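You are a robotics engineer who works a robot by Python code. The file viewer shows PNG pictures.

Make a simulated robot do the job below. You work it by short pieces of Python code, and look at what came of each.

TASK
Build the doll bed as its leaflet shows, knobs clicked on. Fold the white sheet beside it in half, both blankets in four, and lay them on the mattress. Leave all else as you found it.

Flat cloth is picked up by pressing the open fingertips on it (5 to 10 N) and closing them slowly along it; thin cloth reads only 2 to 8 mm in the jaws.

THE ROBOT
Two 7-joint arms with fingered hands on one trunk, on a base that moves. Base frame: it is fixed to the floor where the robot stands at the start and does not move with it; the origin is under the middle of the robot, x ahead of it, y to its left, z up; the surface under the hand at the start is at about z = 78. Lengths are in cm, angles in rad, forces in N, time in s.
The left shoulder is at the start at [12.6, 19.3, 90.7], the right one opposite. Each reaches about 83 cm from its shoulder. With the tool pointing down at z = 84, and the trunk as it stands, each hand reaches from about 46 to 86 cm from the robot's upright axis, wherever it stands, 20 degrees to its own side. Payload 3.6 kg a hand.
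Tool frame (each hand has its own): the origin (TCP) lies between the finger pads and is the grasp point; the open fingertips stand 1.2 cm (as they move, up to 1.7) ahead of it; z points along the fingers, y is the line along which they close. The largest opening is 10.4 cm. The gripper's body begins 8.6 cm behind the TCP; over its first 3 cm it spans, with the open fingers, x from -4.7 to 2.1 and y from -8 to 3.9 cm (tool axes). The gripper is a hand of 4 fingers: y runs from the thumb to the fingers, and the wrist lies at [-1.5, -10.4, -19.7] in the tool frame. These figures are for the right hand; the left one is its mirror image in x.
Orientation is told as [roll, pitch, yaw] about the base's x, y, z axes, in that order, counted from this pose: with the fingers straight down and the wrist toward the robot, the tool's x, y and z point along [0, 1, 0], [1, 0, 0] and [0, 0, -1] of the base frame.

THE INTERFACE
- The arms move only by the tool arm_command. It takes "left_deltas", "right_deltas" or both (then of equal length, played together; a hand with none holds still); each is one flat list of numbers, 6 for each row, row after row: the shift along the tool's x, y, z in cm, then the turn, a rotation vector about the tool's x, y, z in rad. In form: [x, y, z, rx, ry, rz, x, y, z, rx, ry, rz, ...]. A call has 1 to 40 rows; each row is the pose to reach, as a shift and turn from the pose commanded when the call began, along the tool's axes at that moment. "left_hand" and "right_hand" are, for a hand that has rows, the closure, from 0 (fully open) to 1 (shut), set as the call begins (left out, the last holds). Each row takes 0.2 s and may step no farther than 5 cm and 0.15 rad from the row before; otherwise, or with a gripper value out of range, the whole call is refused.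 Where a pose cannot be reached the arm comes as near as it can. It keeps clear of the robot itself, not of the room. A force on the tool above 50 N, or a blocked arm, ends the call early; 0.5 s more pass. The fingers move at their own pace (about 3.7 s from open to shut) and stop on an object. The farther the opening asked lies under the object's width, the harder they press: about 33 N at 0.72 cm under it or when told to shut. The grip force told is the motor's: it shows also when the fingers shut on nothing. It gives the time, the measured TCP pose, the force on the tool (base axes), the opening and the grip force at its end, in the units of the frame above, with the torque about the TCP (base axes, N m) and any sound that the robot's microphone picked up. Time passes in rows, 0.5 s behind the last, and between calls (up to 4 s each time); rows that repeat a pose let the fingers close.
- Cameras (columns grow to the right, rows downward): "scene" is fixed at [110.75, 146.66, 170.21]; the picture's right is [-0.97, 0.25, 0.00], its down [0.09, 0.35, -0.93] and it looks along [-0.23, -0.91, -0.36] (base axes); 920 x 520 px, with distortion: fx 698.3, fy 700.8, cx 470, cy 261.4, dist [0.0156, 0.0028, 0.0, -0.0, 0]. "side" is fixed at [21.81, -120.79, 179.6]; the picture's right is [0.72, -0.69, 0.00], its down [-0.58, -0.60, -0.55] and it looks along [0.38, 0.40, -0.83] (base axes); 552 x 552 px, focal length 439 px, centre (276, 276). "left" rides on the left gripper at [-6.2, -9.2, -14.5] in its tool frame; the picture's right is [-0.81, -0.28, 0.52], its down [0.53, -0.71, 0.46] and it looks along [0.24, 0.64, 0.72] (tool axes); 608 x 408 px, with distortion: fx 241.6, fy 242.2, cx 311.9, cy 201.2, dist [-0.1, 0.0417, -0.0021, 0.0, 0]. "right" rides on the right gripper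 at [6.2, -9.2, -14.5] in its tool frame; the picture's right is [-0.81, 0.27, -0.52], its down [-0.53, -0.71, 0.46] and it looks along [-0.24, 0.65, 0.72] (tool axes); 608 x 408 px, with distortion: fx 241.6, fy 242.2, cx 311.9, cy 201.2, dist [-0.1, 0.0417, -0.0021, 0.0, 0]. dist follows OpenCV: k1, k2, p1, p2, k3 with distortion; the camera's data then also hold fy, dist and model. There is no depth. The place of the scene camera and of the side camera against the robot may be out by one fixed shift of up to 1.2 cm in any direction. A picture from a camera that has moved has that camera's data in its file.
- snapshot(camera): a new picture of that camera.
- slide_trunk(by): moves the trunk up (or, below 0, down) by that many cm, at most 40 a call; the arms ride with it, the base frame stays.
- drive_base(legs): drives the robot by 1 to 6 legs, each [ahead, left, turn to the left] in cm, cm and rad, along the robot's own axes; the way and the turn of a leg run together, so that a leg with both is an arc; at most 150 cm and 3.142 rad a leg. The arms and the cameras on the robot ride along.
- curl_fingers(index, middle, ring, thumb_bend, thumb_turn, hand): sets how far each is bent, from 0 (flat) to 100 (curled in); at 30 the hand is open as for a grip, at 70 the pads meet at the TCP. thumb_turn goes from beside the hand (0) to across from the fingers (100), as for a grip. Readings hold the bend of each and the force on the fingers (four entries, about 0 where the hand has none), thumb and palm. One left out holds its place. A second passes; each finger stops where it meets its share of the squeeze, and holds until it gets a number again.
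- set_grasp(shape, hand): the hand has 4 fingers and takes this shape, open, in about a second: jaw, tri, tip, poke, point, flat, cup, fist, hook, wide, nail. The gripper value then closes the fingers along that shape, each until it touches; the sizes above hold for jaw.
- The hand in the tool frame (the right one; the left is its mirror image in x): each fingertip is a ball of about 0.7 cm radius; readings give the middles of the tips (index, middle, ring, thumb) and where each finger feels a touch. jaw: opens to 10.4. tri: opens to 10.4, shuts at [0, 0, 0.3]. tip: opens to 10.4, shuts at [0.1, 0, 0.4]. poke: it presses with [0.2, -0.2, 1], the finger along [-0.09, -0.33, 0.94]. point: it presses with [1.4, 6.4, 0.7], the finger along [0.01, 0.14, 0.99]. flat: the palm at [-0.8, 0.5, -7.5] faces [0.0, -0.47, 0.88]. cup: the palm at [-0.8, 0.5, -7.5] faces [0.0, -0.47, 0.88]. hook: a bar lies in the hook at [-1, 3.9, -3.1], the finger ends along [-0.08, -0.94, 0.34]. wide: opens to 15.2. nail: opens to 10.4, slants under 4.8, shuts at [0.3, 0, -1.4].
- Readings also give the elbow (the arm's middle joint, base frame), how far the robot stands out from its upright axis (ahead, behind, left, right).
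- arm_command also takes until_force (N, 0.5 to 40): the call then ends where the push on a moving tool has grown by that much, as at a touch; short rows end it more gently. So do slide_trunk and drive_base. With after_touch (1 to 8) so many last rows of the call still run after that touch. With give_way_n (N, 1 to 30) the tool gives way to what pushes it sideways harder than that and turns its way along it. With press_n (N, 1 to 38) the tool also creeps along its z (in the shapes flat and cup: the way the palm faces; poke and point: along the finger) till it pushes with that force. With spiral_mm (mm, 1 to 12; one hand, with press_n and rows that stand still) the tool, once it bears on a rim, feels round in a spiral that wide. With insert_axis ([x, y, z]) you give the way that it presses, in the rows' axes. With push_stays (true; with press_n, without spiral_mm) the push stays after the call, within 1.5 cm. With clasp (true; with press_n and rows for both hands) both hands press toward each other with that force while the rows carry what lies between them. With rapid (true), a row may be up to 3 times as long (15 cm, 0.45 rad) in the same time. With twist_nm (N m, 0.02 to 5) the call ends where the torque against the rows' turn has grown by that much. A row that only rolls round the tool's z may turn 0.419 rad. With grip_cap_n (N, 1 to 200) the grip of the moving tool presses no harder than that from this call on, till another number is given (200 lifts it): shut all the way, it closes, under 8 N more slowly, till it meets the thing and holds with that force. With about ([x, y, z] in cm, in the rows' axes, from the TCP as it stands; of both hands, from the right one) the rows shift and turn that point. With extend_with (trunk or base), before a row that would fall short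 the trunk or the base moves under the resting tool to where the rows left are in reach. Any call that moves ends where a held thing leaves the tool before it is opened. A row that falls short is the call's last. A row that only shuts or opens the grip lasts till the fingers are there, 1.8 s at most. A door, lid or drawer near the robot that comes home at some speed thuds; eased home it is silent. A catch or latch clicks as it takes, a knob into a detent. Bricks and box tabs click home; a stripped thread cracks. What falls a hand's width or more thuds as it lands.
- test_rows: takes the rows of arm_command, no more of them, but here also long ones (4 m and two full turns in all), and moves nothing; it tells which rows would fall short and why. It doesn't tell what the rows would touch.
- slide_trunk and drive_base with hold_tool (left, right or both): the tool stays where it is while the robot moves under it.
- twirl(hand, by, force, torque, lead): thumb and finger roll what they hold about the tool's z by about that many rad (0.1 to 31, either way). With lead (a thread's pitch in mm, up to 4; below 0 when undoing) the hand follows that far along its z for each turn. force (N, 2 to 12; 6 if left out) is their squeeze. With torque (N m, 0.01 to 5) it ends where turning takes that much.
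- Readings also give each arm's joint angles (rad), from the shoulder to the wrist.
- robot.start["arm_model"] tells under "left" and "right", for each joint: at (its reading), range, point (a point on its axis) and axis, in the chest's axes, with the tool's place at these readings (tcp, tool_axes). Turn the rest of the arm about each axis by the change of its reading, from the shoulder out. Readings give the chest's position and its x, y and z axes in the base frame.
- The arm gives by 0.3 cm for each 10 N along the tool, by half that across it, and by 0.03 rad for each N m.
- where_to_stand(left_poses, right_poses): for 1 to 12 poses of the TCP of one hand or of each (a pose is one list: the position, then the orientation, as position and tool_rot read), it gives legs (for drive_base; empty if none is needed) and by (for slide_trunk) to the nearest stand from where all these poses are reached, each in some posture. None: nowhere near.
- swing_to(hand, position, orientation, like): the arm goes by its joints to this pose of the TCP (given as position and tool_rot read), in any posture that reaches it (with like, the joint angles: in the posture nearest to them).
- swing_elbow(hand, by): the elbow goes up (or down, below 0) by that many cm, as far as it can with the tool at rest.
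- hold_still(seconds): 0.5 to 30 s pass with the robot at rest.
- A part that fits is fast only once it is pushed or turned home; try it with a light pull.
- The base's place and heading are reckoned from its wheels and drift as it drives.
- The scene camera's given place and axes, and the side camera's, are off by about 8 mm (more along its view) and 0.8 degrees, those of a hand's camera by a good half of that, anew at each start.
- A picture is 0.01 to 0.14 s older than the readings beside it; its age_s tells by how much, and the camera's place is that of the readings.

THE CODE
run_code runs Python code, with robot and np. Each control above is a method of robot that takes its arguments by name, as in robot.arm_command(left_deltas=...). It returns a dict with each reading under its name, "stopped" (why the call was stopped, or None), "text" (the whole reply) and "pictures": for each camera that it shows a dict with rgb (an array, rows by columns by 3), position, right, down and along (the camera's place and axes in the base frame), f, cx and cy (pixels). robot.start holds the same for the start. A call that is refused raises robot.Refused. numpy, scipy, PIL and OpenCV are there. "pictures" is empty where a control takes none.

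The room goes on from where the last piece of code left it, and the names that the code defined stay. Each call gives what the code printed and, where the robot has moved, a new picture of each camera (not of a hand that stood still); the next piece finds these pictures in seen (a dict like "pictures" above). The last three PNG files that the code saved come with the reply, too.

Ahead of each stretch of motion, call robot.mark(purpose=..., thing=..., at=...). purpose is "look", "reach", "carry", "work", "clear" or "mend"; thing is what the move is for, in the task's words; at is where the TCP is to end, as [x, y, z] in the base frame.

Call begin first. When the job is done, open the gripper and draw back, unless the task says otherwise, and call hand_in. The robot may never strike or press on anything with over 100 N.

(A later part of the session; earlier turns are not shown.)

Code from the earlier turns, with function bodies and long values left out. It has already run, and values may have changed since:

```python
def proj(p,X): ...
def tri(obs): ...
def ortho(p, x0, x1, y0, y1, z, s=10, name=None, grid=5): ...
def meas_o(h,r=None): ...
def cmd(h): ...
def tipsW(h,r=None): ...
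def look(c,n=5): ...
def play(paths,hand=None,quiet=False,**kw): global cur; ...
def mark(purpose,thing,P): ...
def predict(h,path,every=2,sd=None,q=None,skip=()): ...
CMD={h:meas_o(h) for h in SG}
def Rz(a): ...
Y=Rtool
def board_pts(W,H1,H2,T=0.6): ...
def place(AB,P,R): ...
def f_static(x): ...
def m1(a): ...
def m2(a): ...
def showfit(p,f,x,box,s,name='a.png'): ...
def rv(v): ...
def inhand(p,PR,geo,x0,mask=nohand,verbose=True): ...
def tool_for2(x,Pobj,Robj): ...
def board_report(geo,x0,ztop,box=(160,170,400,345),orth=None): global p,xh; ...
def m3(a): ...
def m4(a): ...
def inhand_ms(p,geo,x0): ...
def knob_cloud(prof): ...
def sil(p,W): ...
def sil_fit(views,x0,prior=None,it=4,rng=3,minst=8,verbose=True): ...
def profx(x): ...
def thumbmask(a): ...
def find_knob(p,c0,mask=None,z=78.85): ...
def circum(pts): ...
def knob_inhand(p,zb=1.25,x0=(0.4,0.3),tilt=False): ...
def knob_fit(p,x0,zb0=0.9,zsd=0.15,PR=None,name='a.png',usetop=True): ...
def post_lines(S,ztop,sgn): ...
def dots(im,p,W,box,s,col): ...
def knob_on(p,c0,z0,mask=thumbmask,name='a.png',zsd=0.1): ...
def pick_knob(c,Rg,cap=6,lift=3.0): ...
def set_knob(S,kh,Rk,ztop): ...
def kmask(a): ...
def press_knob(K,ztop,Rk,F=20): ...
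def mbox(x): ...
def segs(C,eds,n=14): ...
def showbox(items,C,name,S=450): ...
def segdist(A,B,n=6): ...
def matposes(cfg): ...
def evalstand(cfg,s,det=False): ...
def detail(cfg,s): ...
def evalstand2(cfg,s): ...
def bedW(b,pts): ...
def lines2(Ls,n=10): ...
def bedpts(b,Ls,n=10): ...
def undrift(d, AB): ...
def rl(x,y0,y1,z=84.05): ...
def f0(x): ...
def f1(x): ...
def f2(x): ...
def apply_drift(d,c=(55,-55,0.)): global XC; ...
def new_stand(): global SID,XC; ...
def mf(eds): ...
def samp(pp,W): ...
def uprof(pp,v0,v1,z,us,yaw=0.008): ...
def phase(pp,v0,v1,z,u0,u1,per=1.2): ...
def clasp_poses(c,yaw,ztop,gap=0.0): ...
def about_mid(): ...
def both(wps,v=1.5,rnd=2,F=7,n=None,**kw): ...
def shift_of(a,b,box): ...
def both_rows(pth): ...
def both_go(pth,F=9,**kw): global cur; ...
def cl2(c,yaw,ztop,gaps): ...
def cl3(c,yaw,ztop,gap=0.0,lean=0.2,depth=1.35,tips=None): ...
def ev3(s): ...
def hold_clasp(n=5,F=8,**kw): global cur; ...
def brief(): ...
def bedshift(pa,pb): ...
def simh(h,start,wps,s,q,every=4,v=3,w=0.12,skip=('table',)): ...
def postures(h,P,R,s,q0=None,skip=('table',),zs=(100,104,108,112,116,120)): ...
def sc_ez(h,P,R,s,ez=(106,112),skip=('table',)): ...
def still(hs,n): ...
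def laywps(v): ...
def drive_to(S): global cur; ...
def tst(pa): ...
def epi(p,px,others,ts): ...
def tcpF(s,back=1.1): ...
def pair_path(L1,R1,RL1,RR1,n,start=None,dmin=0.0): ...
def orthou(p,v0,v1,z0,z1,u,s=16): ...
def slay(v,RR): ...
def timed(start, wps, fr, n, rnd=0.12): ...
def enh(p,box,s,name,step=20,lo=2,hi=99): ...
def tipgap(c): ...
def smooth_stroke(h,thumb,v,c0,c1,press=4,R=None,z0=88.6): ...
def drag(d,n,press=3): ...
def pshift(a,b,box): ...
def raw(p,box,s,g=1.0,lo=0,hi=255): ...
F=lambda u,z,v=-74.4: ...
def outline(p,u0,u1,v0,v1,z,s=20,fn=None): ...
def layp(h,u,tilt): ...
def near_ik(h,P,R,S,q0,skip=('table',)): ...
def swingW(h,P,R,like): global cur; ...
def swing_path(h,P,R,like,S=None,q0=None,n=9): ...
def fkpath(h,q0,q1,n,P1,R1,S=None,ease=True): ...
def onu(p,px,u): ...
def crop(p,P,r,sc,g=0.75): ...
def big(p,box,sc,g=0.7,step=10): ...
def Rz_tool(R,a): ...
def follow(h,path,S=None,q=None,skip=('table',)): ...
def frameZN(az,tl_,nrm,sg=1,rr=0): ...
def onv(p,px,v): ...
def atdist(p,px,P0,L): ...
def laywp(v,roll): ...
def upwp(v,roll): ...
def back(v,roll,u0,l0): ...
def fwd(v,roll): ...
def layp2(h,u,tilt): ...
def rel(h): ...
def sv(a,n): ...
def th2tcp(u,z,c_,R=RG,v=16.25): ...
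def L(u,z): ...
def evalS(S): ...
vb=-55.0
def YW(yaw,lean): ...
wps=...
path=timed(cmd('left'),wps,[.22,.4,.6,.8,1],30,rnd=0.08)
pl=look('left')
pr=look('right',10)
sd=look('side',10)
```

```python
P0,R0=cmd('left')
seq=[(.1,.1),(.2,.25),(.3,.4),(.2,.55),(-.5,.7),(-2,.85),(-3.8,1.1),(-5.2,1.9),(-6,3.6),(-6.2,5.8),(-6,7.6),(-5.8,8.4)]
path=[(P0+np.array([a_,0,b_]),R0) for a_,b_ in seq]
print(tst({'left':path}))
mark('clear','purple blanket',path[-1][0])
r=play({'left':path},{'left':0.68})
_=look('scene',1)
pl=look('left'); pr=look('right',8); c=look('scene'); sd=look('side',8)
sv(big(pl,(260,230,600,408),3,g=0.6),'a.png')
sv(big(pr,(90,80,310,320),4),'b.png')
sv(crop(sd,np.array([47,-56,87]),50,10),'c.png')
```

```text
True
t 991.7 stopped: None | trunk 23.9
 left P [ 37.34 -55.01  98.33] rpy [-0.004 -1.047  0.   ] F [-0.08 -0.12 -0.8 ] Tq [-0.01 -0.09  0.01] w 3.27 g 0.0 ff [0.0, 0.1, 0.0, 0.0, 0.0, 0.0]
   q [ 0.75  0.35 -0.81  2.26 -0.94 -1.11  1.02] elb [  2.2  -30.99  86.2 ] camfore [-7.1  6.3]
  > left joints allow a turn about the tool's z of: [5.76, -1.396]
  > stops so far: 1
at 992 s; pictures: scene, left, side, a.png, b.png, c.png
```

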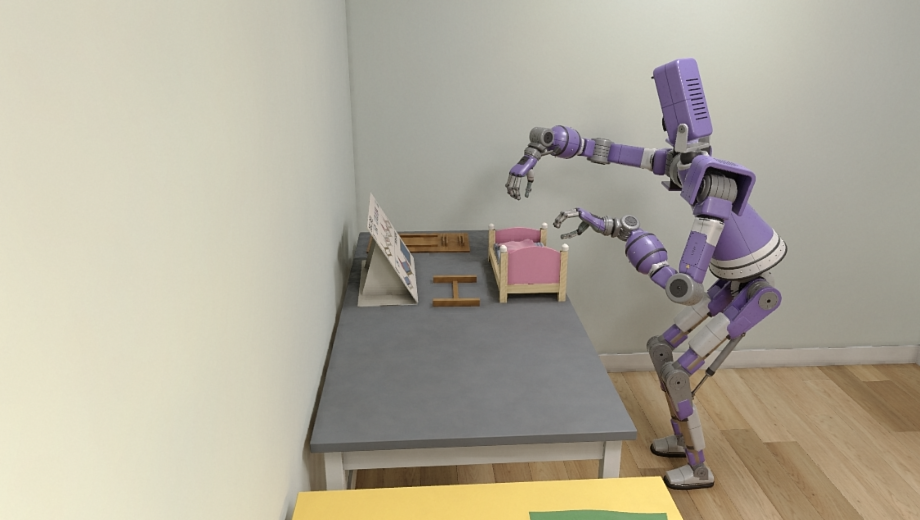

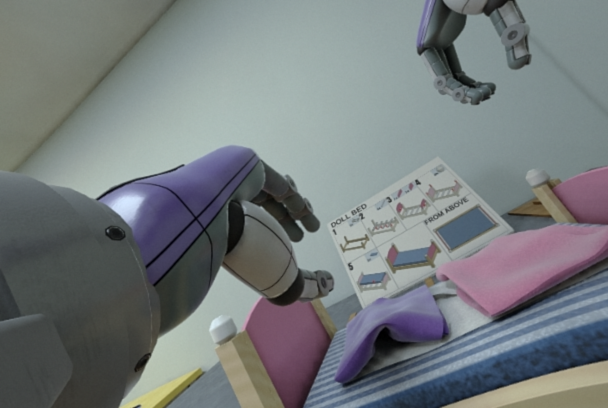

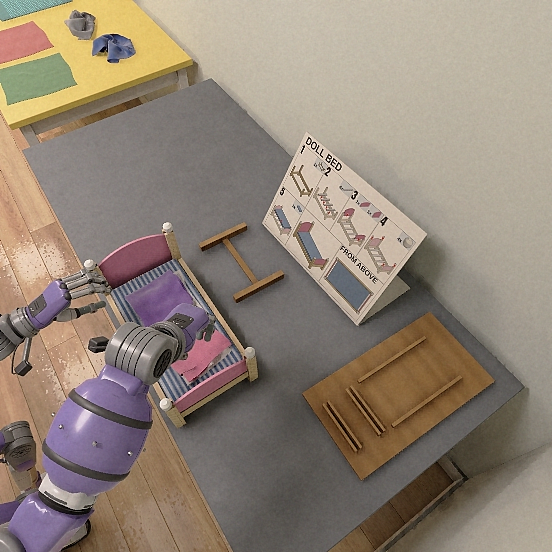

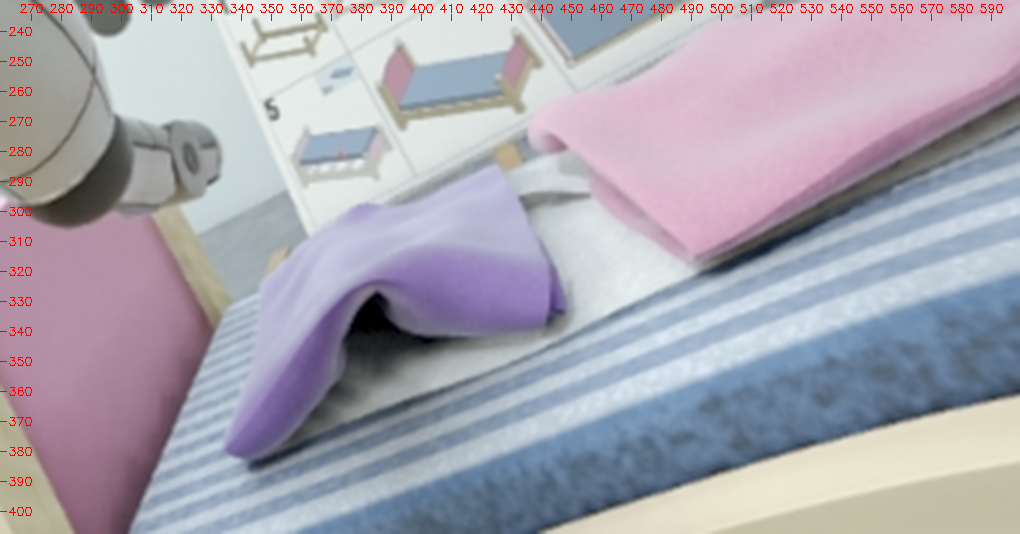

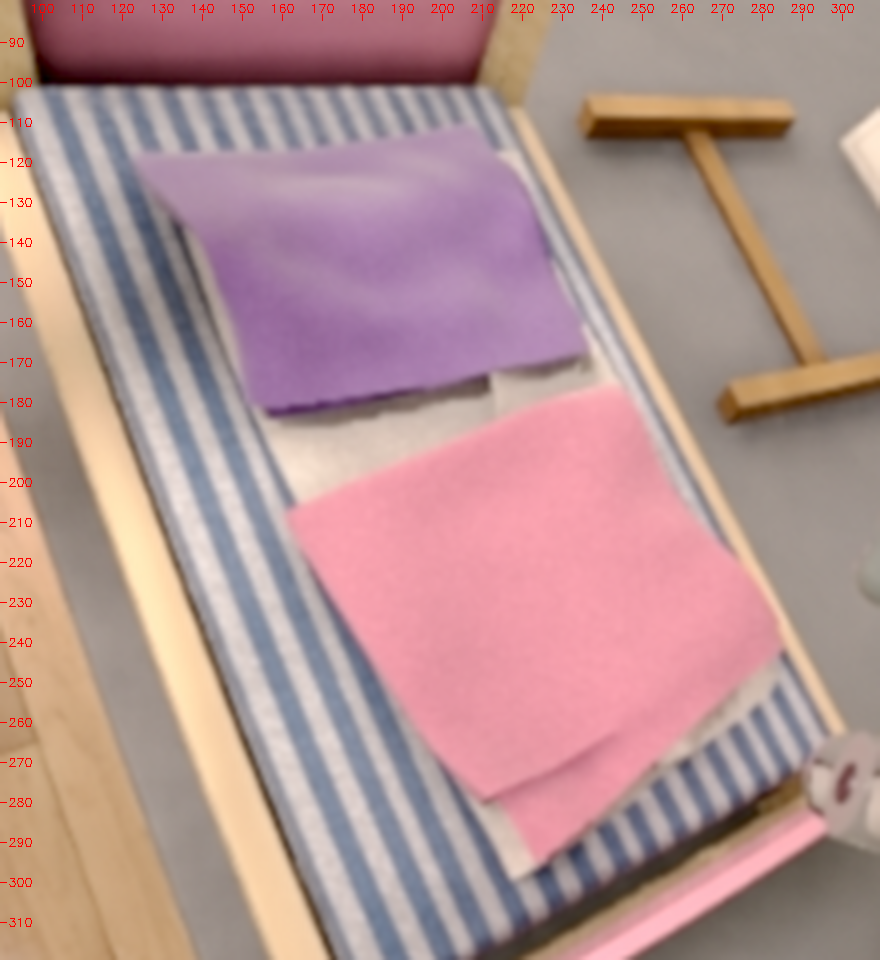

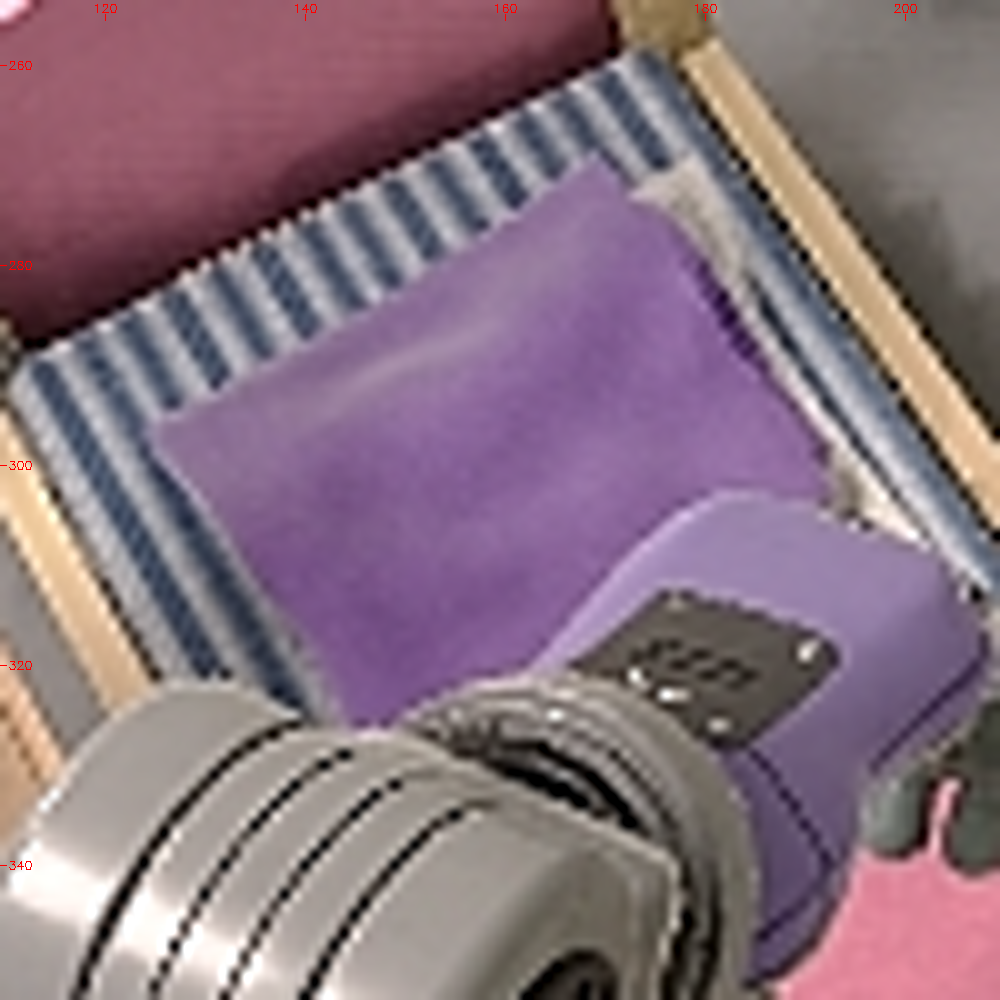

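```python
pl=look('left',10)
sv(big(pl,(320,270,470,400),8,g=0.6),'a.png')
print('near corners',tri([(pl,(335,381)),(pr,(124,119))]),tri([(pl,(443,322)),(pr,(153,181))]))
for u in (41.3,41.8,42.3): print('near apex',onu(pl,[(384,325)],u),proj(pr,onu(pl,[(384,325)],u)))
for u in (52.8,53.3,53.8): print('far apex',onu(pl,[(381,298)],u),proj(pr,onu(pl,[(381,298)],u)))
print('far corners',tri([(pl,(346,325)),(pr,(208,111))]),tri([(pl,(426,285)),(pr,(236,168))]))
```

```text
near corners (array([ 41.18, -49.16,  86.69]), [array([0.2, 0.1]), array([-0. , -0.1])]) (array([ 41.75, -60.34,  87.56]), [array([-0., -0.]), array([0., 0.])])
near apex [[ 41.3  -55.89  89.52]] [[138.64 144.39]]
near apex [[ 41.8  -55.77  89.33]] [[142.78 144.15]]
near apex [[ 42.3  -55.64  89.13]] [[146.78 143.91]]
far apex [[ 52.8  -54.46  88.4 ]] [[217.68 134.4 ]]
far apex [[ 53.3  -54.35  88.26]] [[220.15 134.25]]
far apex [[ 53.8  -54.25  88.11]] [[222.57 134.09]]
far corners (array([ 54.  , -47.82,  86.69]), [array([0.6, 0.2]), array([-0.1, -0.5])]) (array([ 53.95, -60.31,  87.01]), [array([-0.2, -0. ]), array([0. , 0.2])])
at 992 s; pictures: a.png
```

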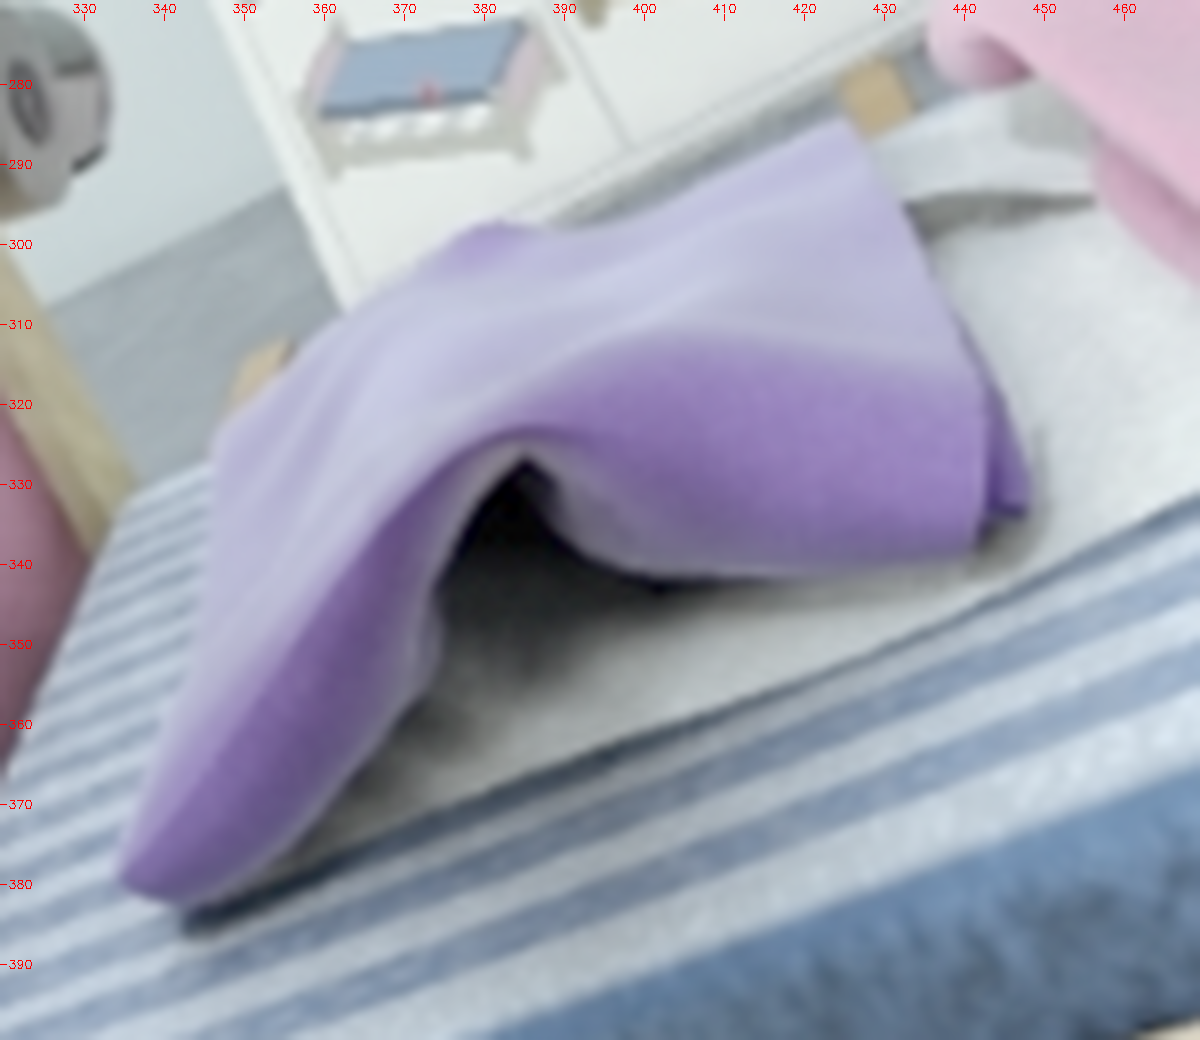

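```python
CMD['left']=meas_o('left')
wps=[(np.array([43.5,-55.2,97.0]),Y(0,0.45)),(np.array([47.3,-55.3,91.6]),Y(0,0.0))]
path=timed(cmd('left'),wps,[.55,1],14,rnd=0.2)
print(tst({'left':path}))
q=predict('left',path,every=3,skip=('table',))
mark('reach','purple blanket',wps[-1][0])
r=play({'left':path},{'left':0.24})
print(tipsW('left'))
pl=look('left'); pr=look('right')
sv(big(pl,(240,160,480,380),4,g=0.6),'a.png')
sv(big(pr,(90,40,290,220),5),'b.png')
```

```text
True
0 [ 37.61 -55.02  98.27] [ 0.75  0.35 -0.81  2.25 -0.88 -1.14  1.01] elb [  2.83 -30.79  86.75] room 11.4 self 5.8 dq 0.05 cam [-7.   6.4]
3 [ 40.21 -55.1   97.71] [ 0.9   0.28 -0.72  2.21 -0.51 -1.33  0.79] elb [  7.04 -33.03  88.11] room 9.9 self 5.6 dq 0.12 cam [-5.1  8. ]
6 [ 42.92 -55.18  97.06] [ 1.05  0.18 -0.6   2.07 -0.23 -1.53  0.64] elb [ 11.27 -36.05  90.36] room 9.2 self 5.4 dq 0.08 cam [-3.1  8.9]
9 [ 45.13 -55.24  94.68] [ 1.16  0.09 -0.5   1.85 -0.07 -1.63  0.54] elb [ 13.83 -38.77  92.38] room 8.6 self 5.1 dq 0.08 cam [-1.8  9.3]
12 [ 47.1  -55.29  91.89] [ 1.28  0.04 -0.45  1.57  0.06 -1.68  0.49] elb [ 16.38 -40.27  95.15] room 5.7 self 5.2 dq 0.09 cam [-1.2  9.4]
13 [ 47.3 -55.3  91.6] [ 1.29  0.04 -0.45  1.54  0.08 -1.69  0.49] elb [ 16.67 -40.39  95.51] room 5.4 self 5.3 dq 0.03 cam [-1.1  9.4]
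t 994.8 stopped: None | trunk 23.9
 left P [ 47.37 -55.27  91.63] rpy [ 0.005 -0.002  0.   ] F [-0.23 -0.45 -0.7 ] Tq [ 0.04 -0.05  0.03] w 8.01 g 0.1 ff [0.0, 0.1, 0.1, 0.0, 0.0, 0.0]
   q [ 1.42  0.2  -0.68  1.57  0.29 -1.67  0.7 ] elb [ 18.74 -35.92  97.8 ] camfore [-2.8  9. ]
  > left joints allow a turn about the tool's z of: [1.92, -1.571]
  > stops so far: 1
[[ 51.94 -55.88  91.32]
 [ 51.93 -54.22  91.21]
 [ 52.09 -52.53  91.67]
 [ 42.59 -55.23  91.26]]
at 995 s; pictures: scene, left, side, a.png, b.png
```

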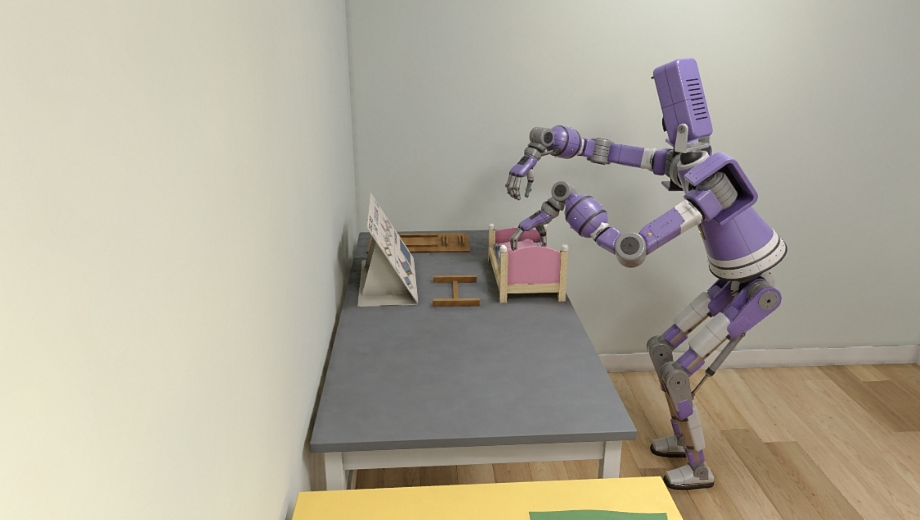

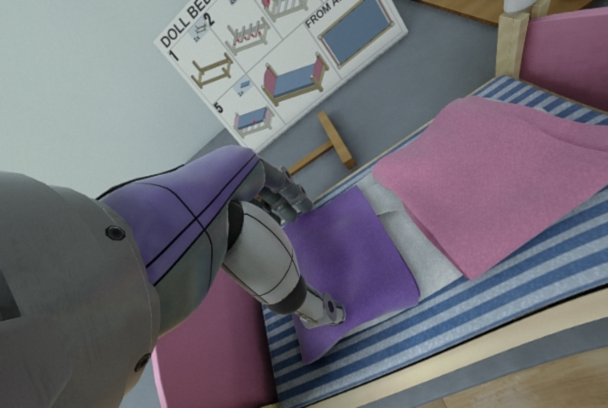

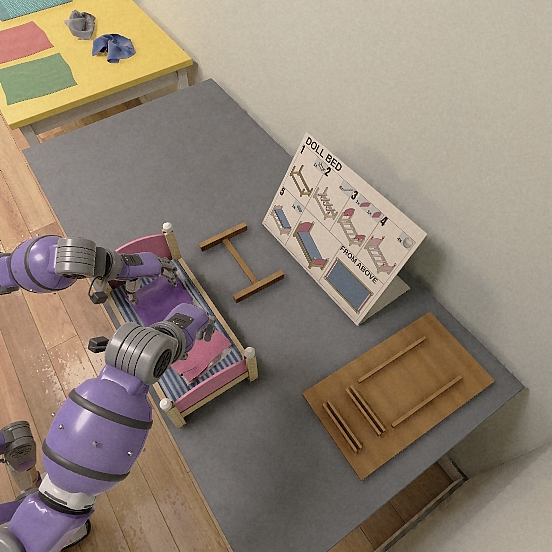

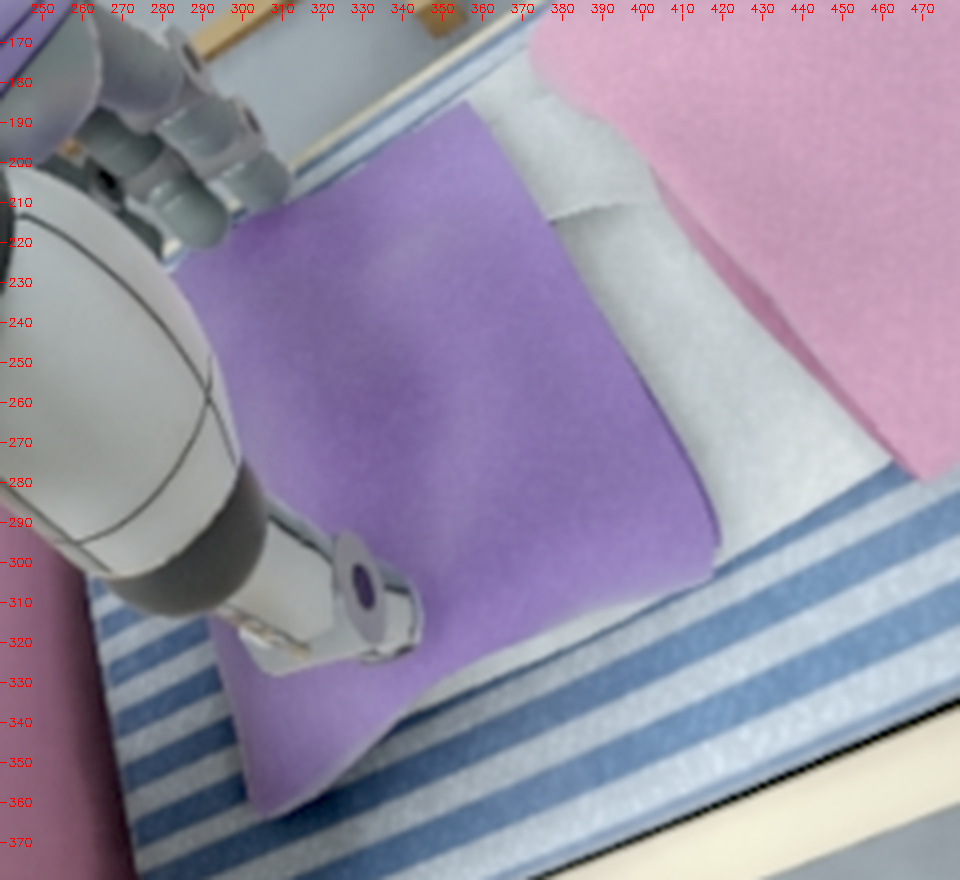

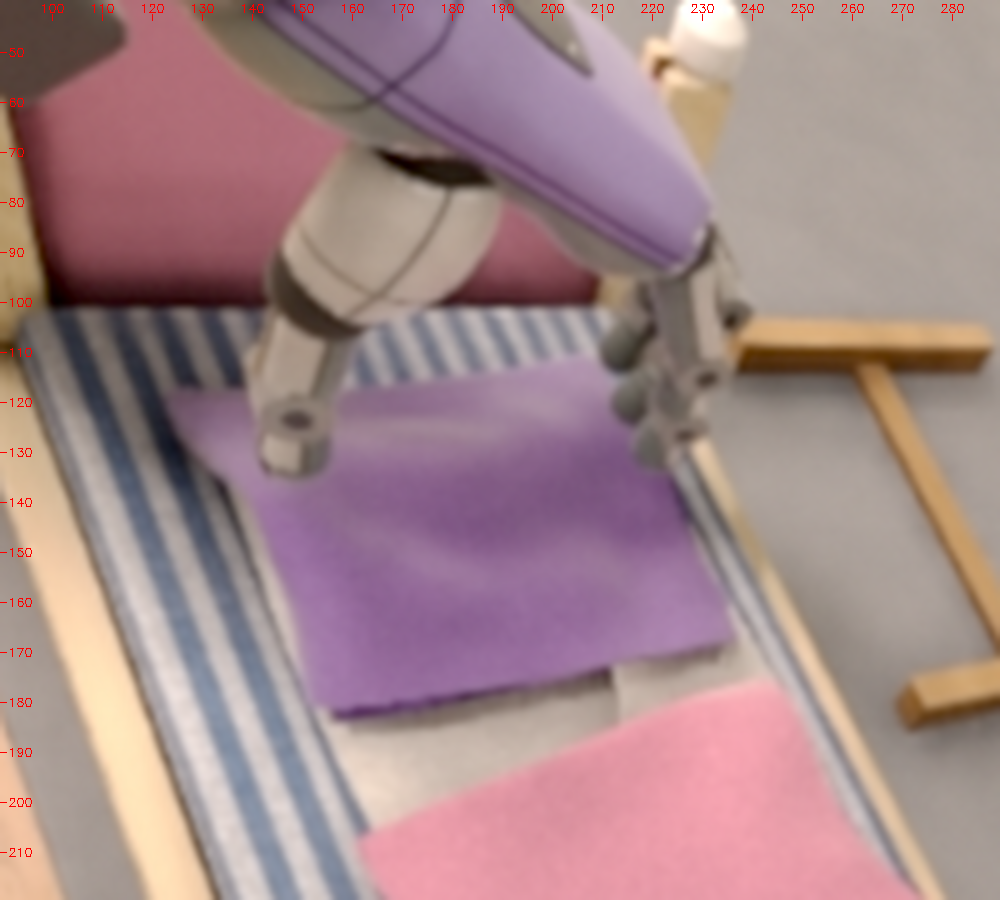

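```python
path=timed(cmd('left'),[(np.array([47.3,-55.3,87.1]),Y(0,0.0))],[1],14)
mark('work','purple blanket',path[-1][0])
r=play({'left':path},until_force=3)
print(tipsW('left'))
pl=look('left'); pr=look('right')
sv(big(pl,(240,160,480,380),4,g=0.6),'a.png')
sv(big(pr,(90,40,290,220),5),'b.png')
```

```text
t 998.2 stopped: stopped in row 14 (left hand): the force on the tool changed by as much as was asked; the commanded pose now lies on the row's line, as far along as the tool got | trunk 23.9
 left P [ 47.38 -55.19  87.52] rpy [ 0.007 -0.005  0.   ] F [-0.24 -0.35  1.1 ] Tq [ 0.06 -0.11  0.03] w 8.01 g 0.0 ff [0.0, 0.1, 0.0, 0.0, 0.0, 0.1]
   q [ 1.35  0.21 -0.7   1.54  0.25 -1.57  0.71] elb [ 17.36 -35.54  95.9 ] camfore [-3.4  8.8]
  > left joints allow a turn about the tool's z of: [1.745, -1.571]
  > stops so far: 1
  > stopped in row 14 (left hand): the force on the tool changed by as much as was asked; the commanded pose now lies on the row's line, as far along as the tool got
[[ 51.95 -55.8   87.22]
 [ 51.94 -54.14  87.12]
 [ 52.1  -52.45  87.58]
 [ 42.6  -55.15  87.14]]
at 998 s; pictures: scene, left, side, a.png, b.png
```

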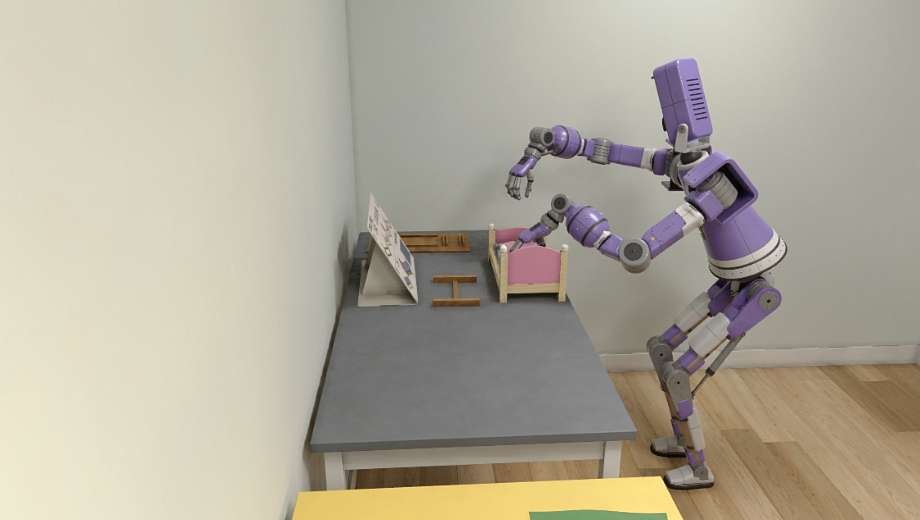

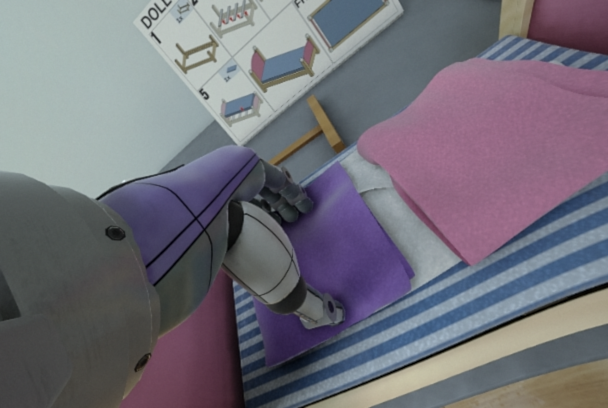

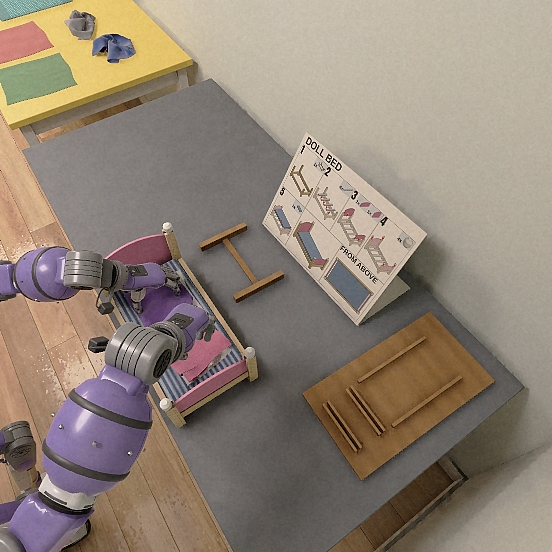

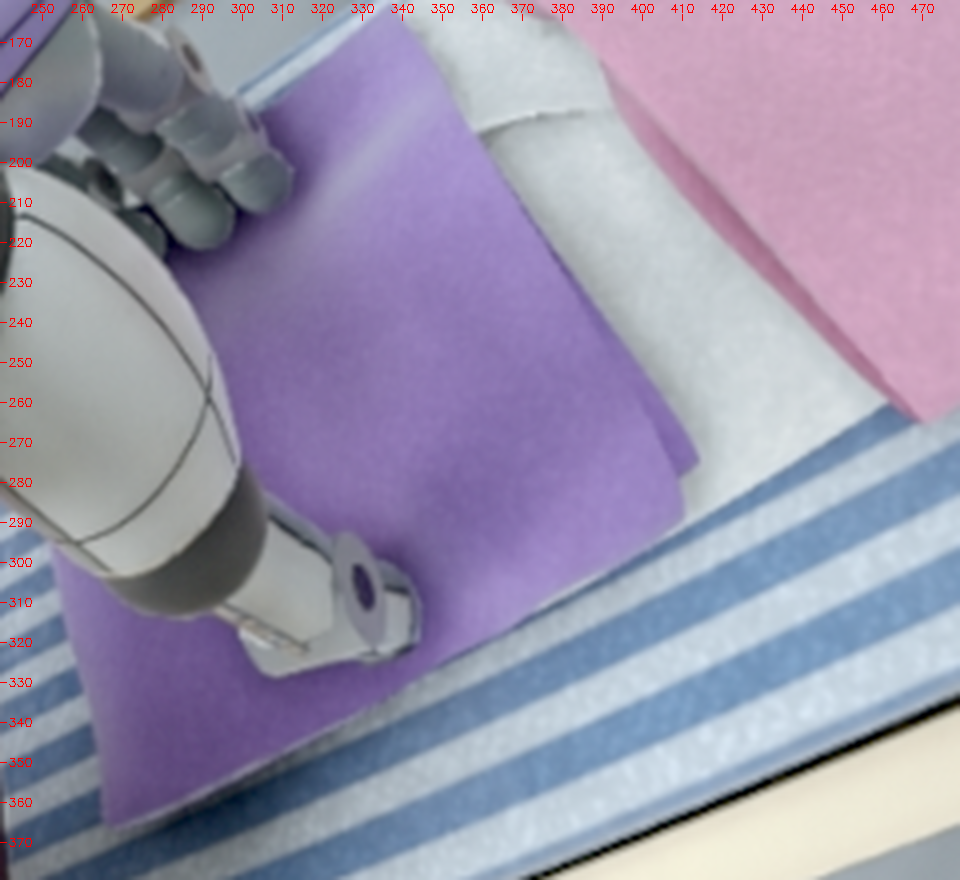

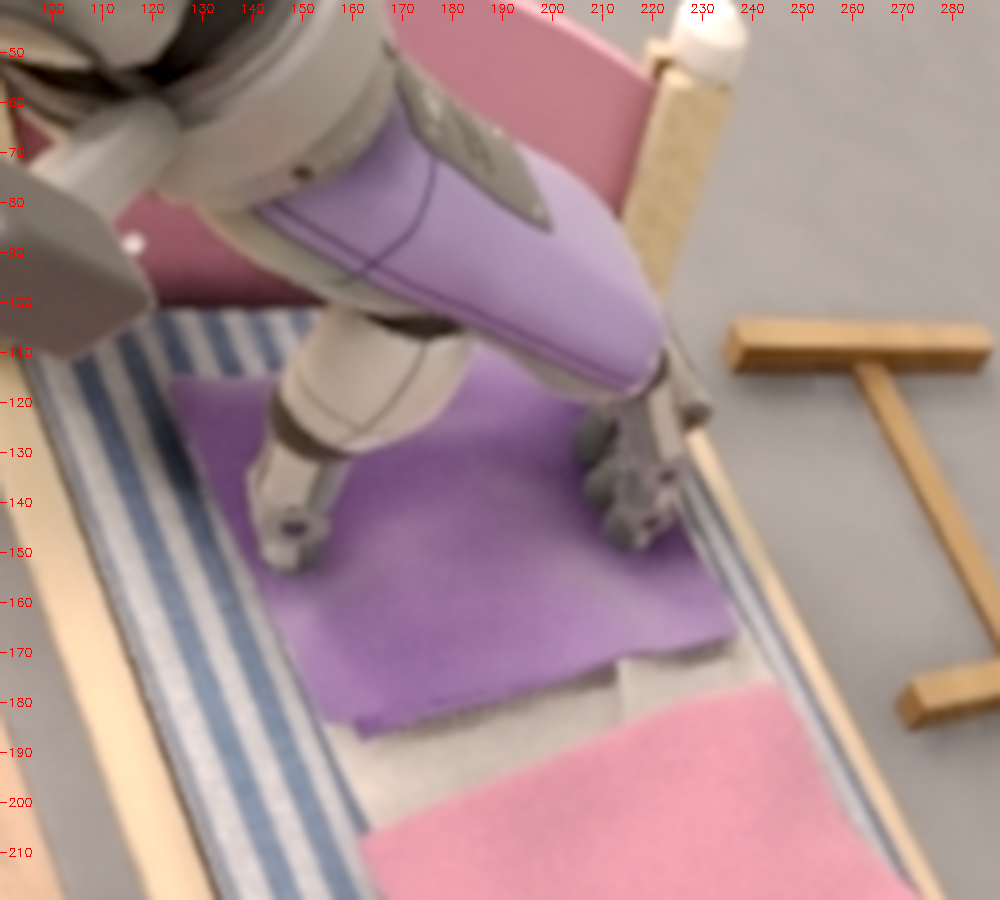

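```python
CMD['left']=meas_o('left')
wps=[(np.array([47.35,-55.2,92.0]),Y(0,0.0)),(np.array([43.5,-55.2,99.5]),Y(0,0.3)),(np.array([36.5,-55.2,102.5]),Y(0,0.6))]
path=timed(cmd('left'),wps,[.35,.7,1],18,rnd=0.12)
print(tst({'left':path}))
mark('clear','purple blanket',path[-1][0])
r=play({'left':path})
_=look('scene',1)
pl=look('left',8); pr=look('right',8); c=look('scene'); sd=look('side',8)
sv(big(pl,(300,170,608,408),4,g=0.6),'a.png')
sv(big(pr,(90,80,310,320),4),'b.png')
sv(ortho(pr,34,62,-84,-42,87.0,s=26),'c.png')
```

```text
True
t 1002.6 stopped: None | trunk 23.9
 left P [ 36.5  -55.15 102.48] rpy [-0.004 -0.595  0.005] F [-0.34 -0.36 -0.6 ] Tq [ 0.01 -0.07  0.05] w 7.95 g 0.0 ff [0.1, 0.0, 0.1, 0.0, 0.0, 0.0]
   q [ 1.31  0.38 -0.89  2.37 -0.16 -1.84  0.93] elb [ 15.84 -30.72  95.4 ] camfore [-3.4  8.8]
  > left joints allow a turn about the tool's z of: [4.887, -1.047]
  > stops so far: 1
at 1003 s; pictures: scene, left, side, a.png, b.png, c.png
```

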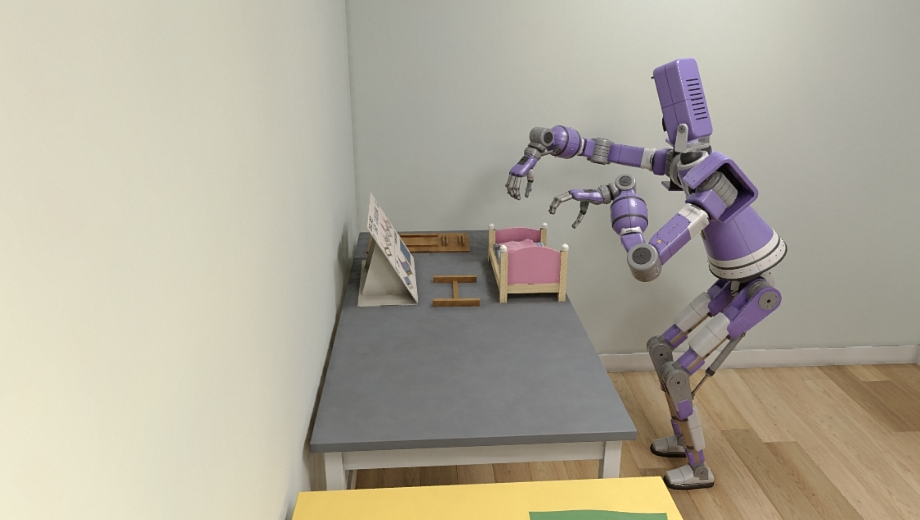

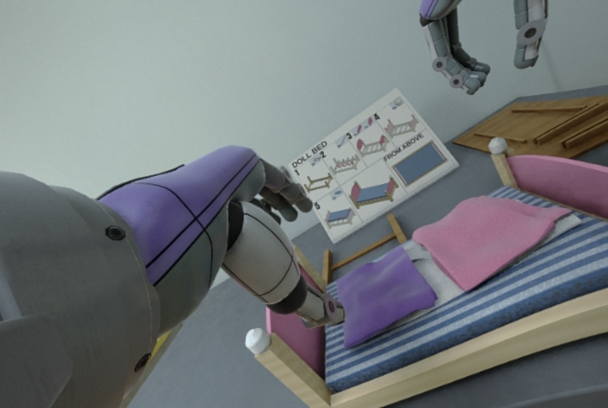

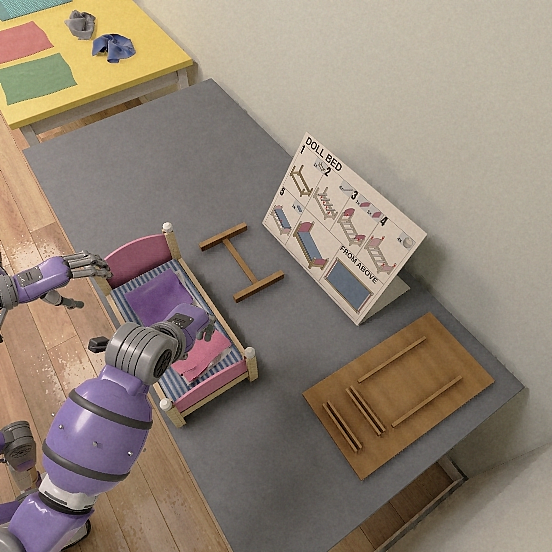

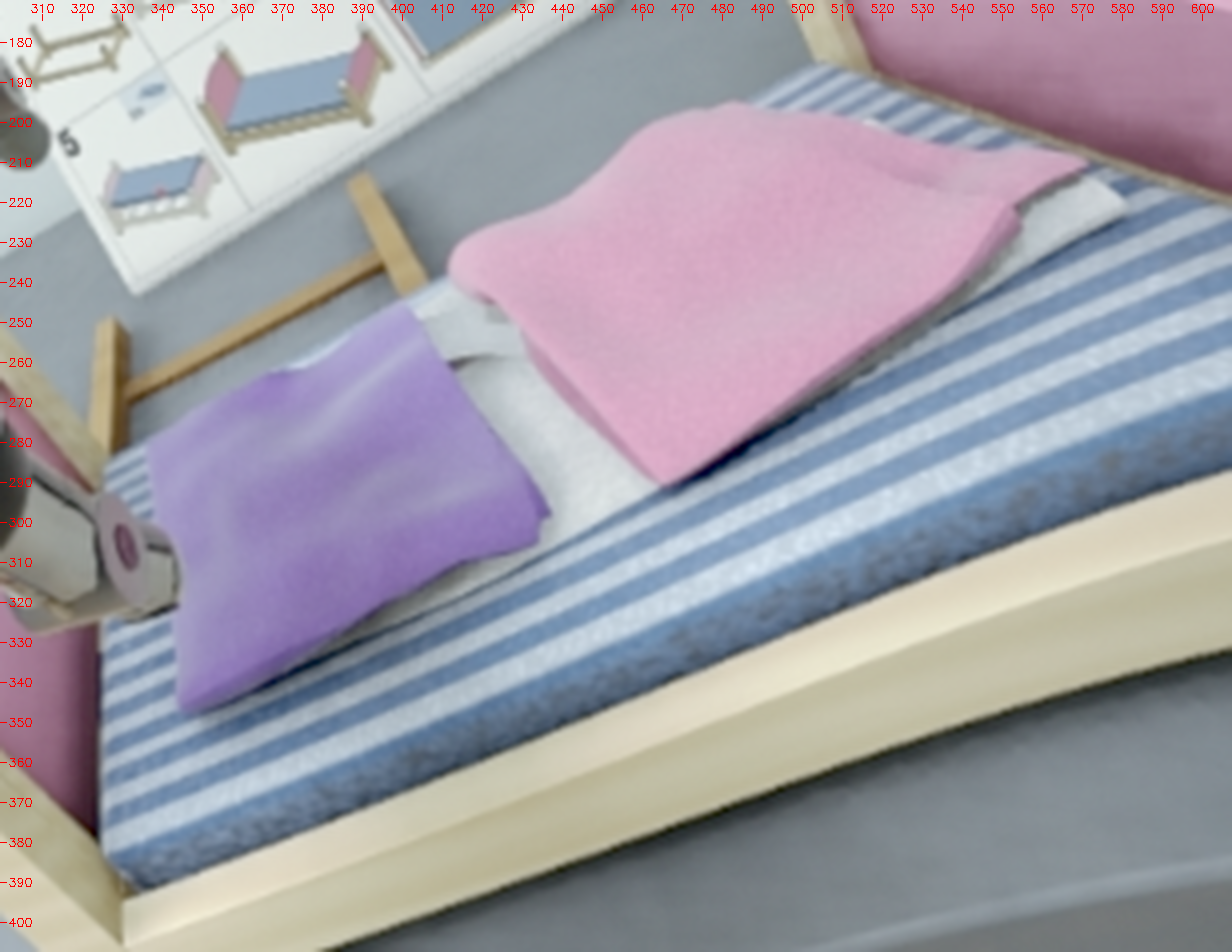

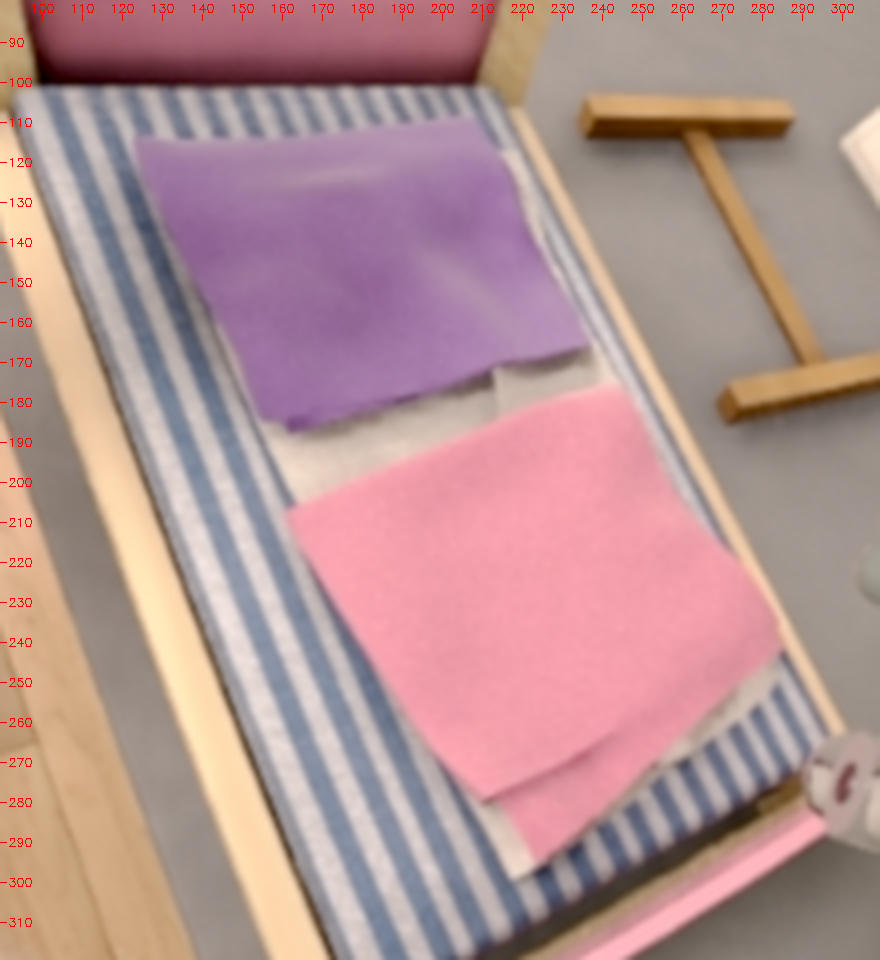

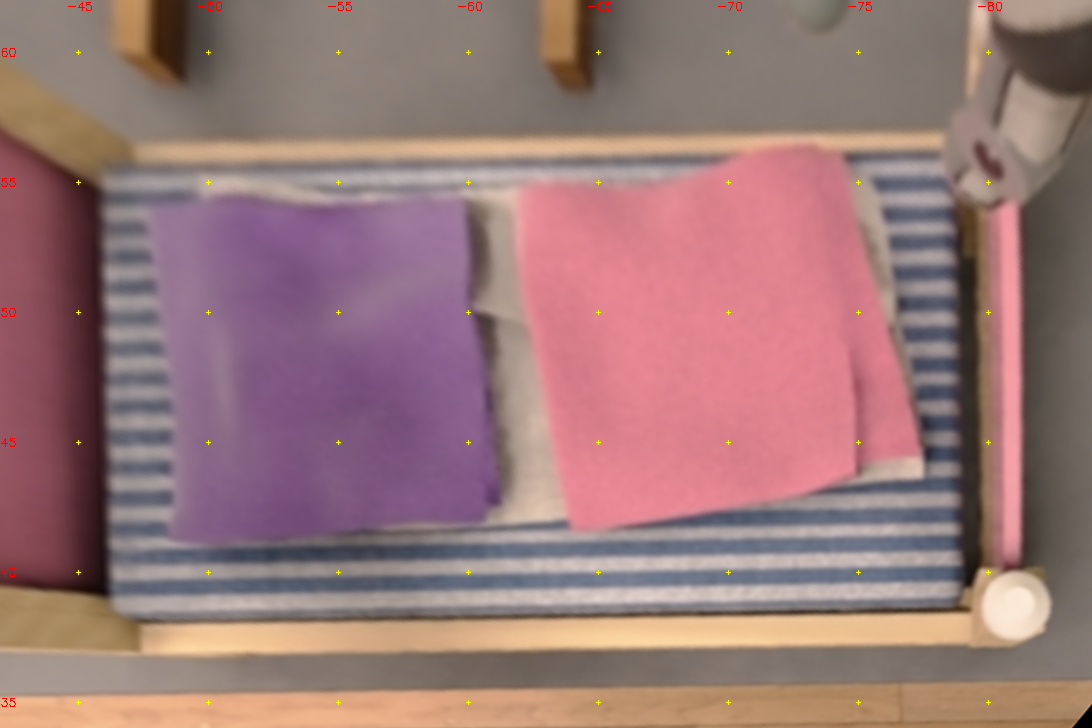

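```python
print('purple corners')
for a_,b_ in [((345,347),(124,114)),((434,305),(155,184)),((401,245),(236,166)),((336,279),(208,109))]: print(tri([(pl,a_),(pr,b_)]))
print('pink corners')
for a_,b_ in [((466,290),(162,208)),((554,222),(211,279)),((572,210),(224,295))]: print(tri([(pl,a_),(pr,b_)]))
for u in (53.5,54.3,55.1):
    P=onu(pl,[(413,231),(440,219),(455,205),(468,198),(483,195),(505,198)],u); print(u,np.round(P,1).tolist(),np.round(proj(pr,P)).tolist())
sv(crop(c,np.array([48,-70,88]),35,14),'a.png')
sv(big(pr,(200,160,310,310),7,g=0.8),'b.png')
sv(big(pl,(400,170,600,300),6,g=0.9),'c.png')
```

```text
purple corners
(array([ 41.37, -48.37,  86.67]), [array([-0.8, -0.4]), array([-0.1,  0.7])])
(array([ 42.07, -60.13,  86.23]), [array([-0.5, -0.2]), array([-0.1,  0.4])])
(array([ 53.94, -60.1 ,  87.34]), [array([0., 0.]), array([ 0., -0.])])
(array([ 53.75, -48.13,  87.51]), [array([0.5, 0.2]), array([ 0.1, -0.5])])
pink corners
(array([ 41.77, -63.93,  86.54]), [array([-0.5, -0.1]), array([-0.1,  0.3])])
(array([ 43.63, -75.06,  87.8 ]), [array([-1.1, -0.1]), array([-0.2,  0.7])])
(array([ 44.38, -77.42,  87.46]), [array([-0.4, -0. ]), array([-0.1,  0.2])])
53.5 [[53.5, -62.8, 88.8], [53.5, -67.0, 88.3], [53.5, -69.8, 89.1], [53.5, -71.8, 89.1], [53.5, -73.8, 88.3], [53.5, -76.3, 86.0]] [[243.0, 175.0], [254.0, 201.0], [264.0, 215.0], [269.0, 227.0], [273.0, 241.0], [275.0, 261.0]]
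54.3 [[54.3, -62.8, 88.3], [54.3, -67.1, 87.8], [54.3, -70.0, 88.6], [54.3, -72.0, 88.6], [54.3, -74.1, 87.7], [54.3, -76.6, 85.5]] [[247.0, 176.0], [257.0, 202.0], [267.0, 216.0], [273.0, 228.0], [277.0, 242.0], [279.0, 262.0]]
55.1 [[55.1, -62.8, 87.8], [55.1, -67.3, 87.3], [55.1, -70.2, 88.1], [55.1, -72.3, 88.0], [55.1, -74.3, 87.2], [55.1, -77.0, 84.9]] [[250.0, 177.0], [261.0, 203.0], [271.0, 217.0], [277.0, 229.0], [281.0, 243.0], [282.0, 263.0]]
at 1003 s; pictures: a.png, b.png, c.png
```

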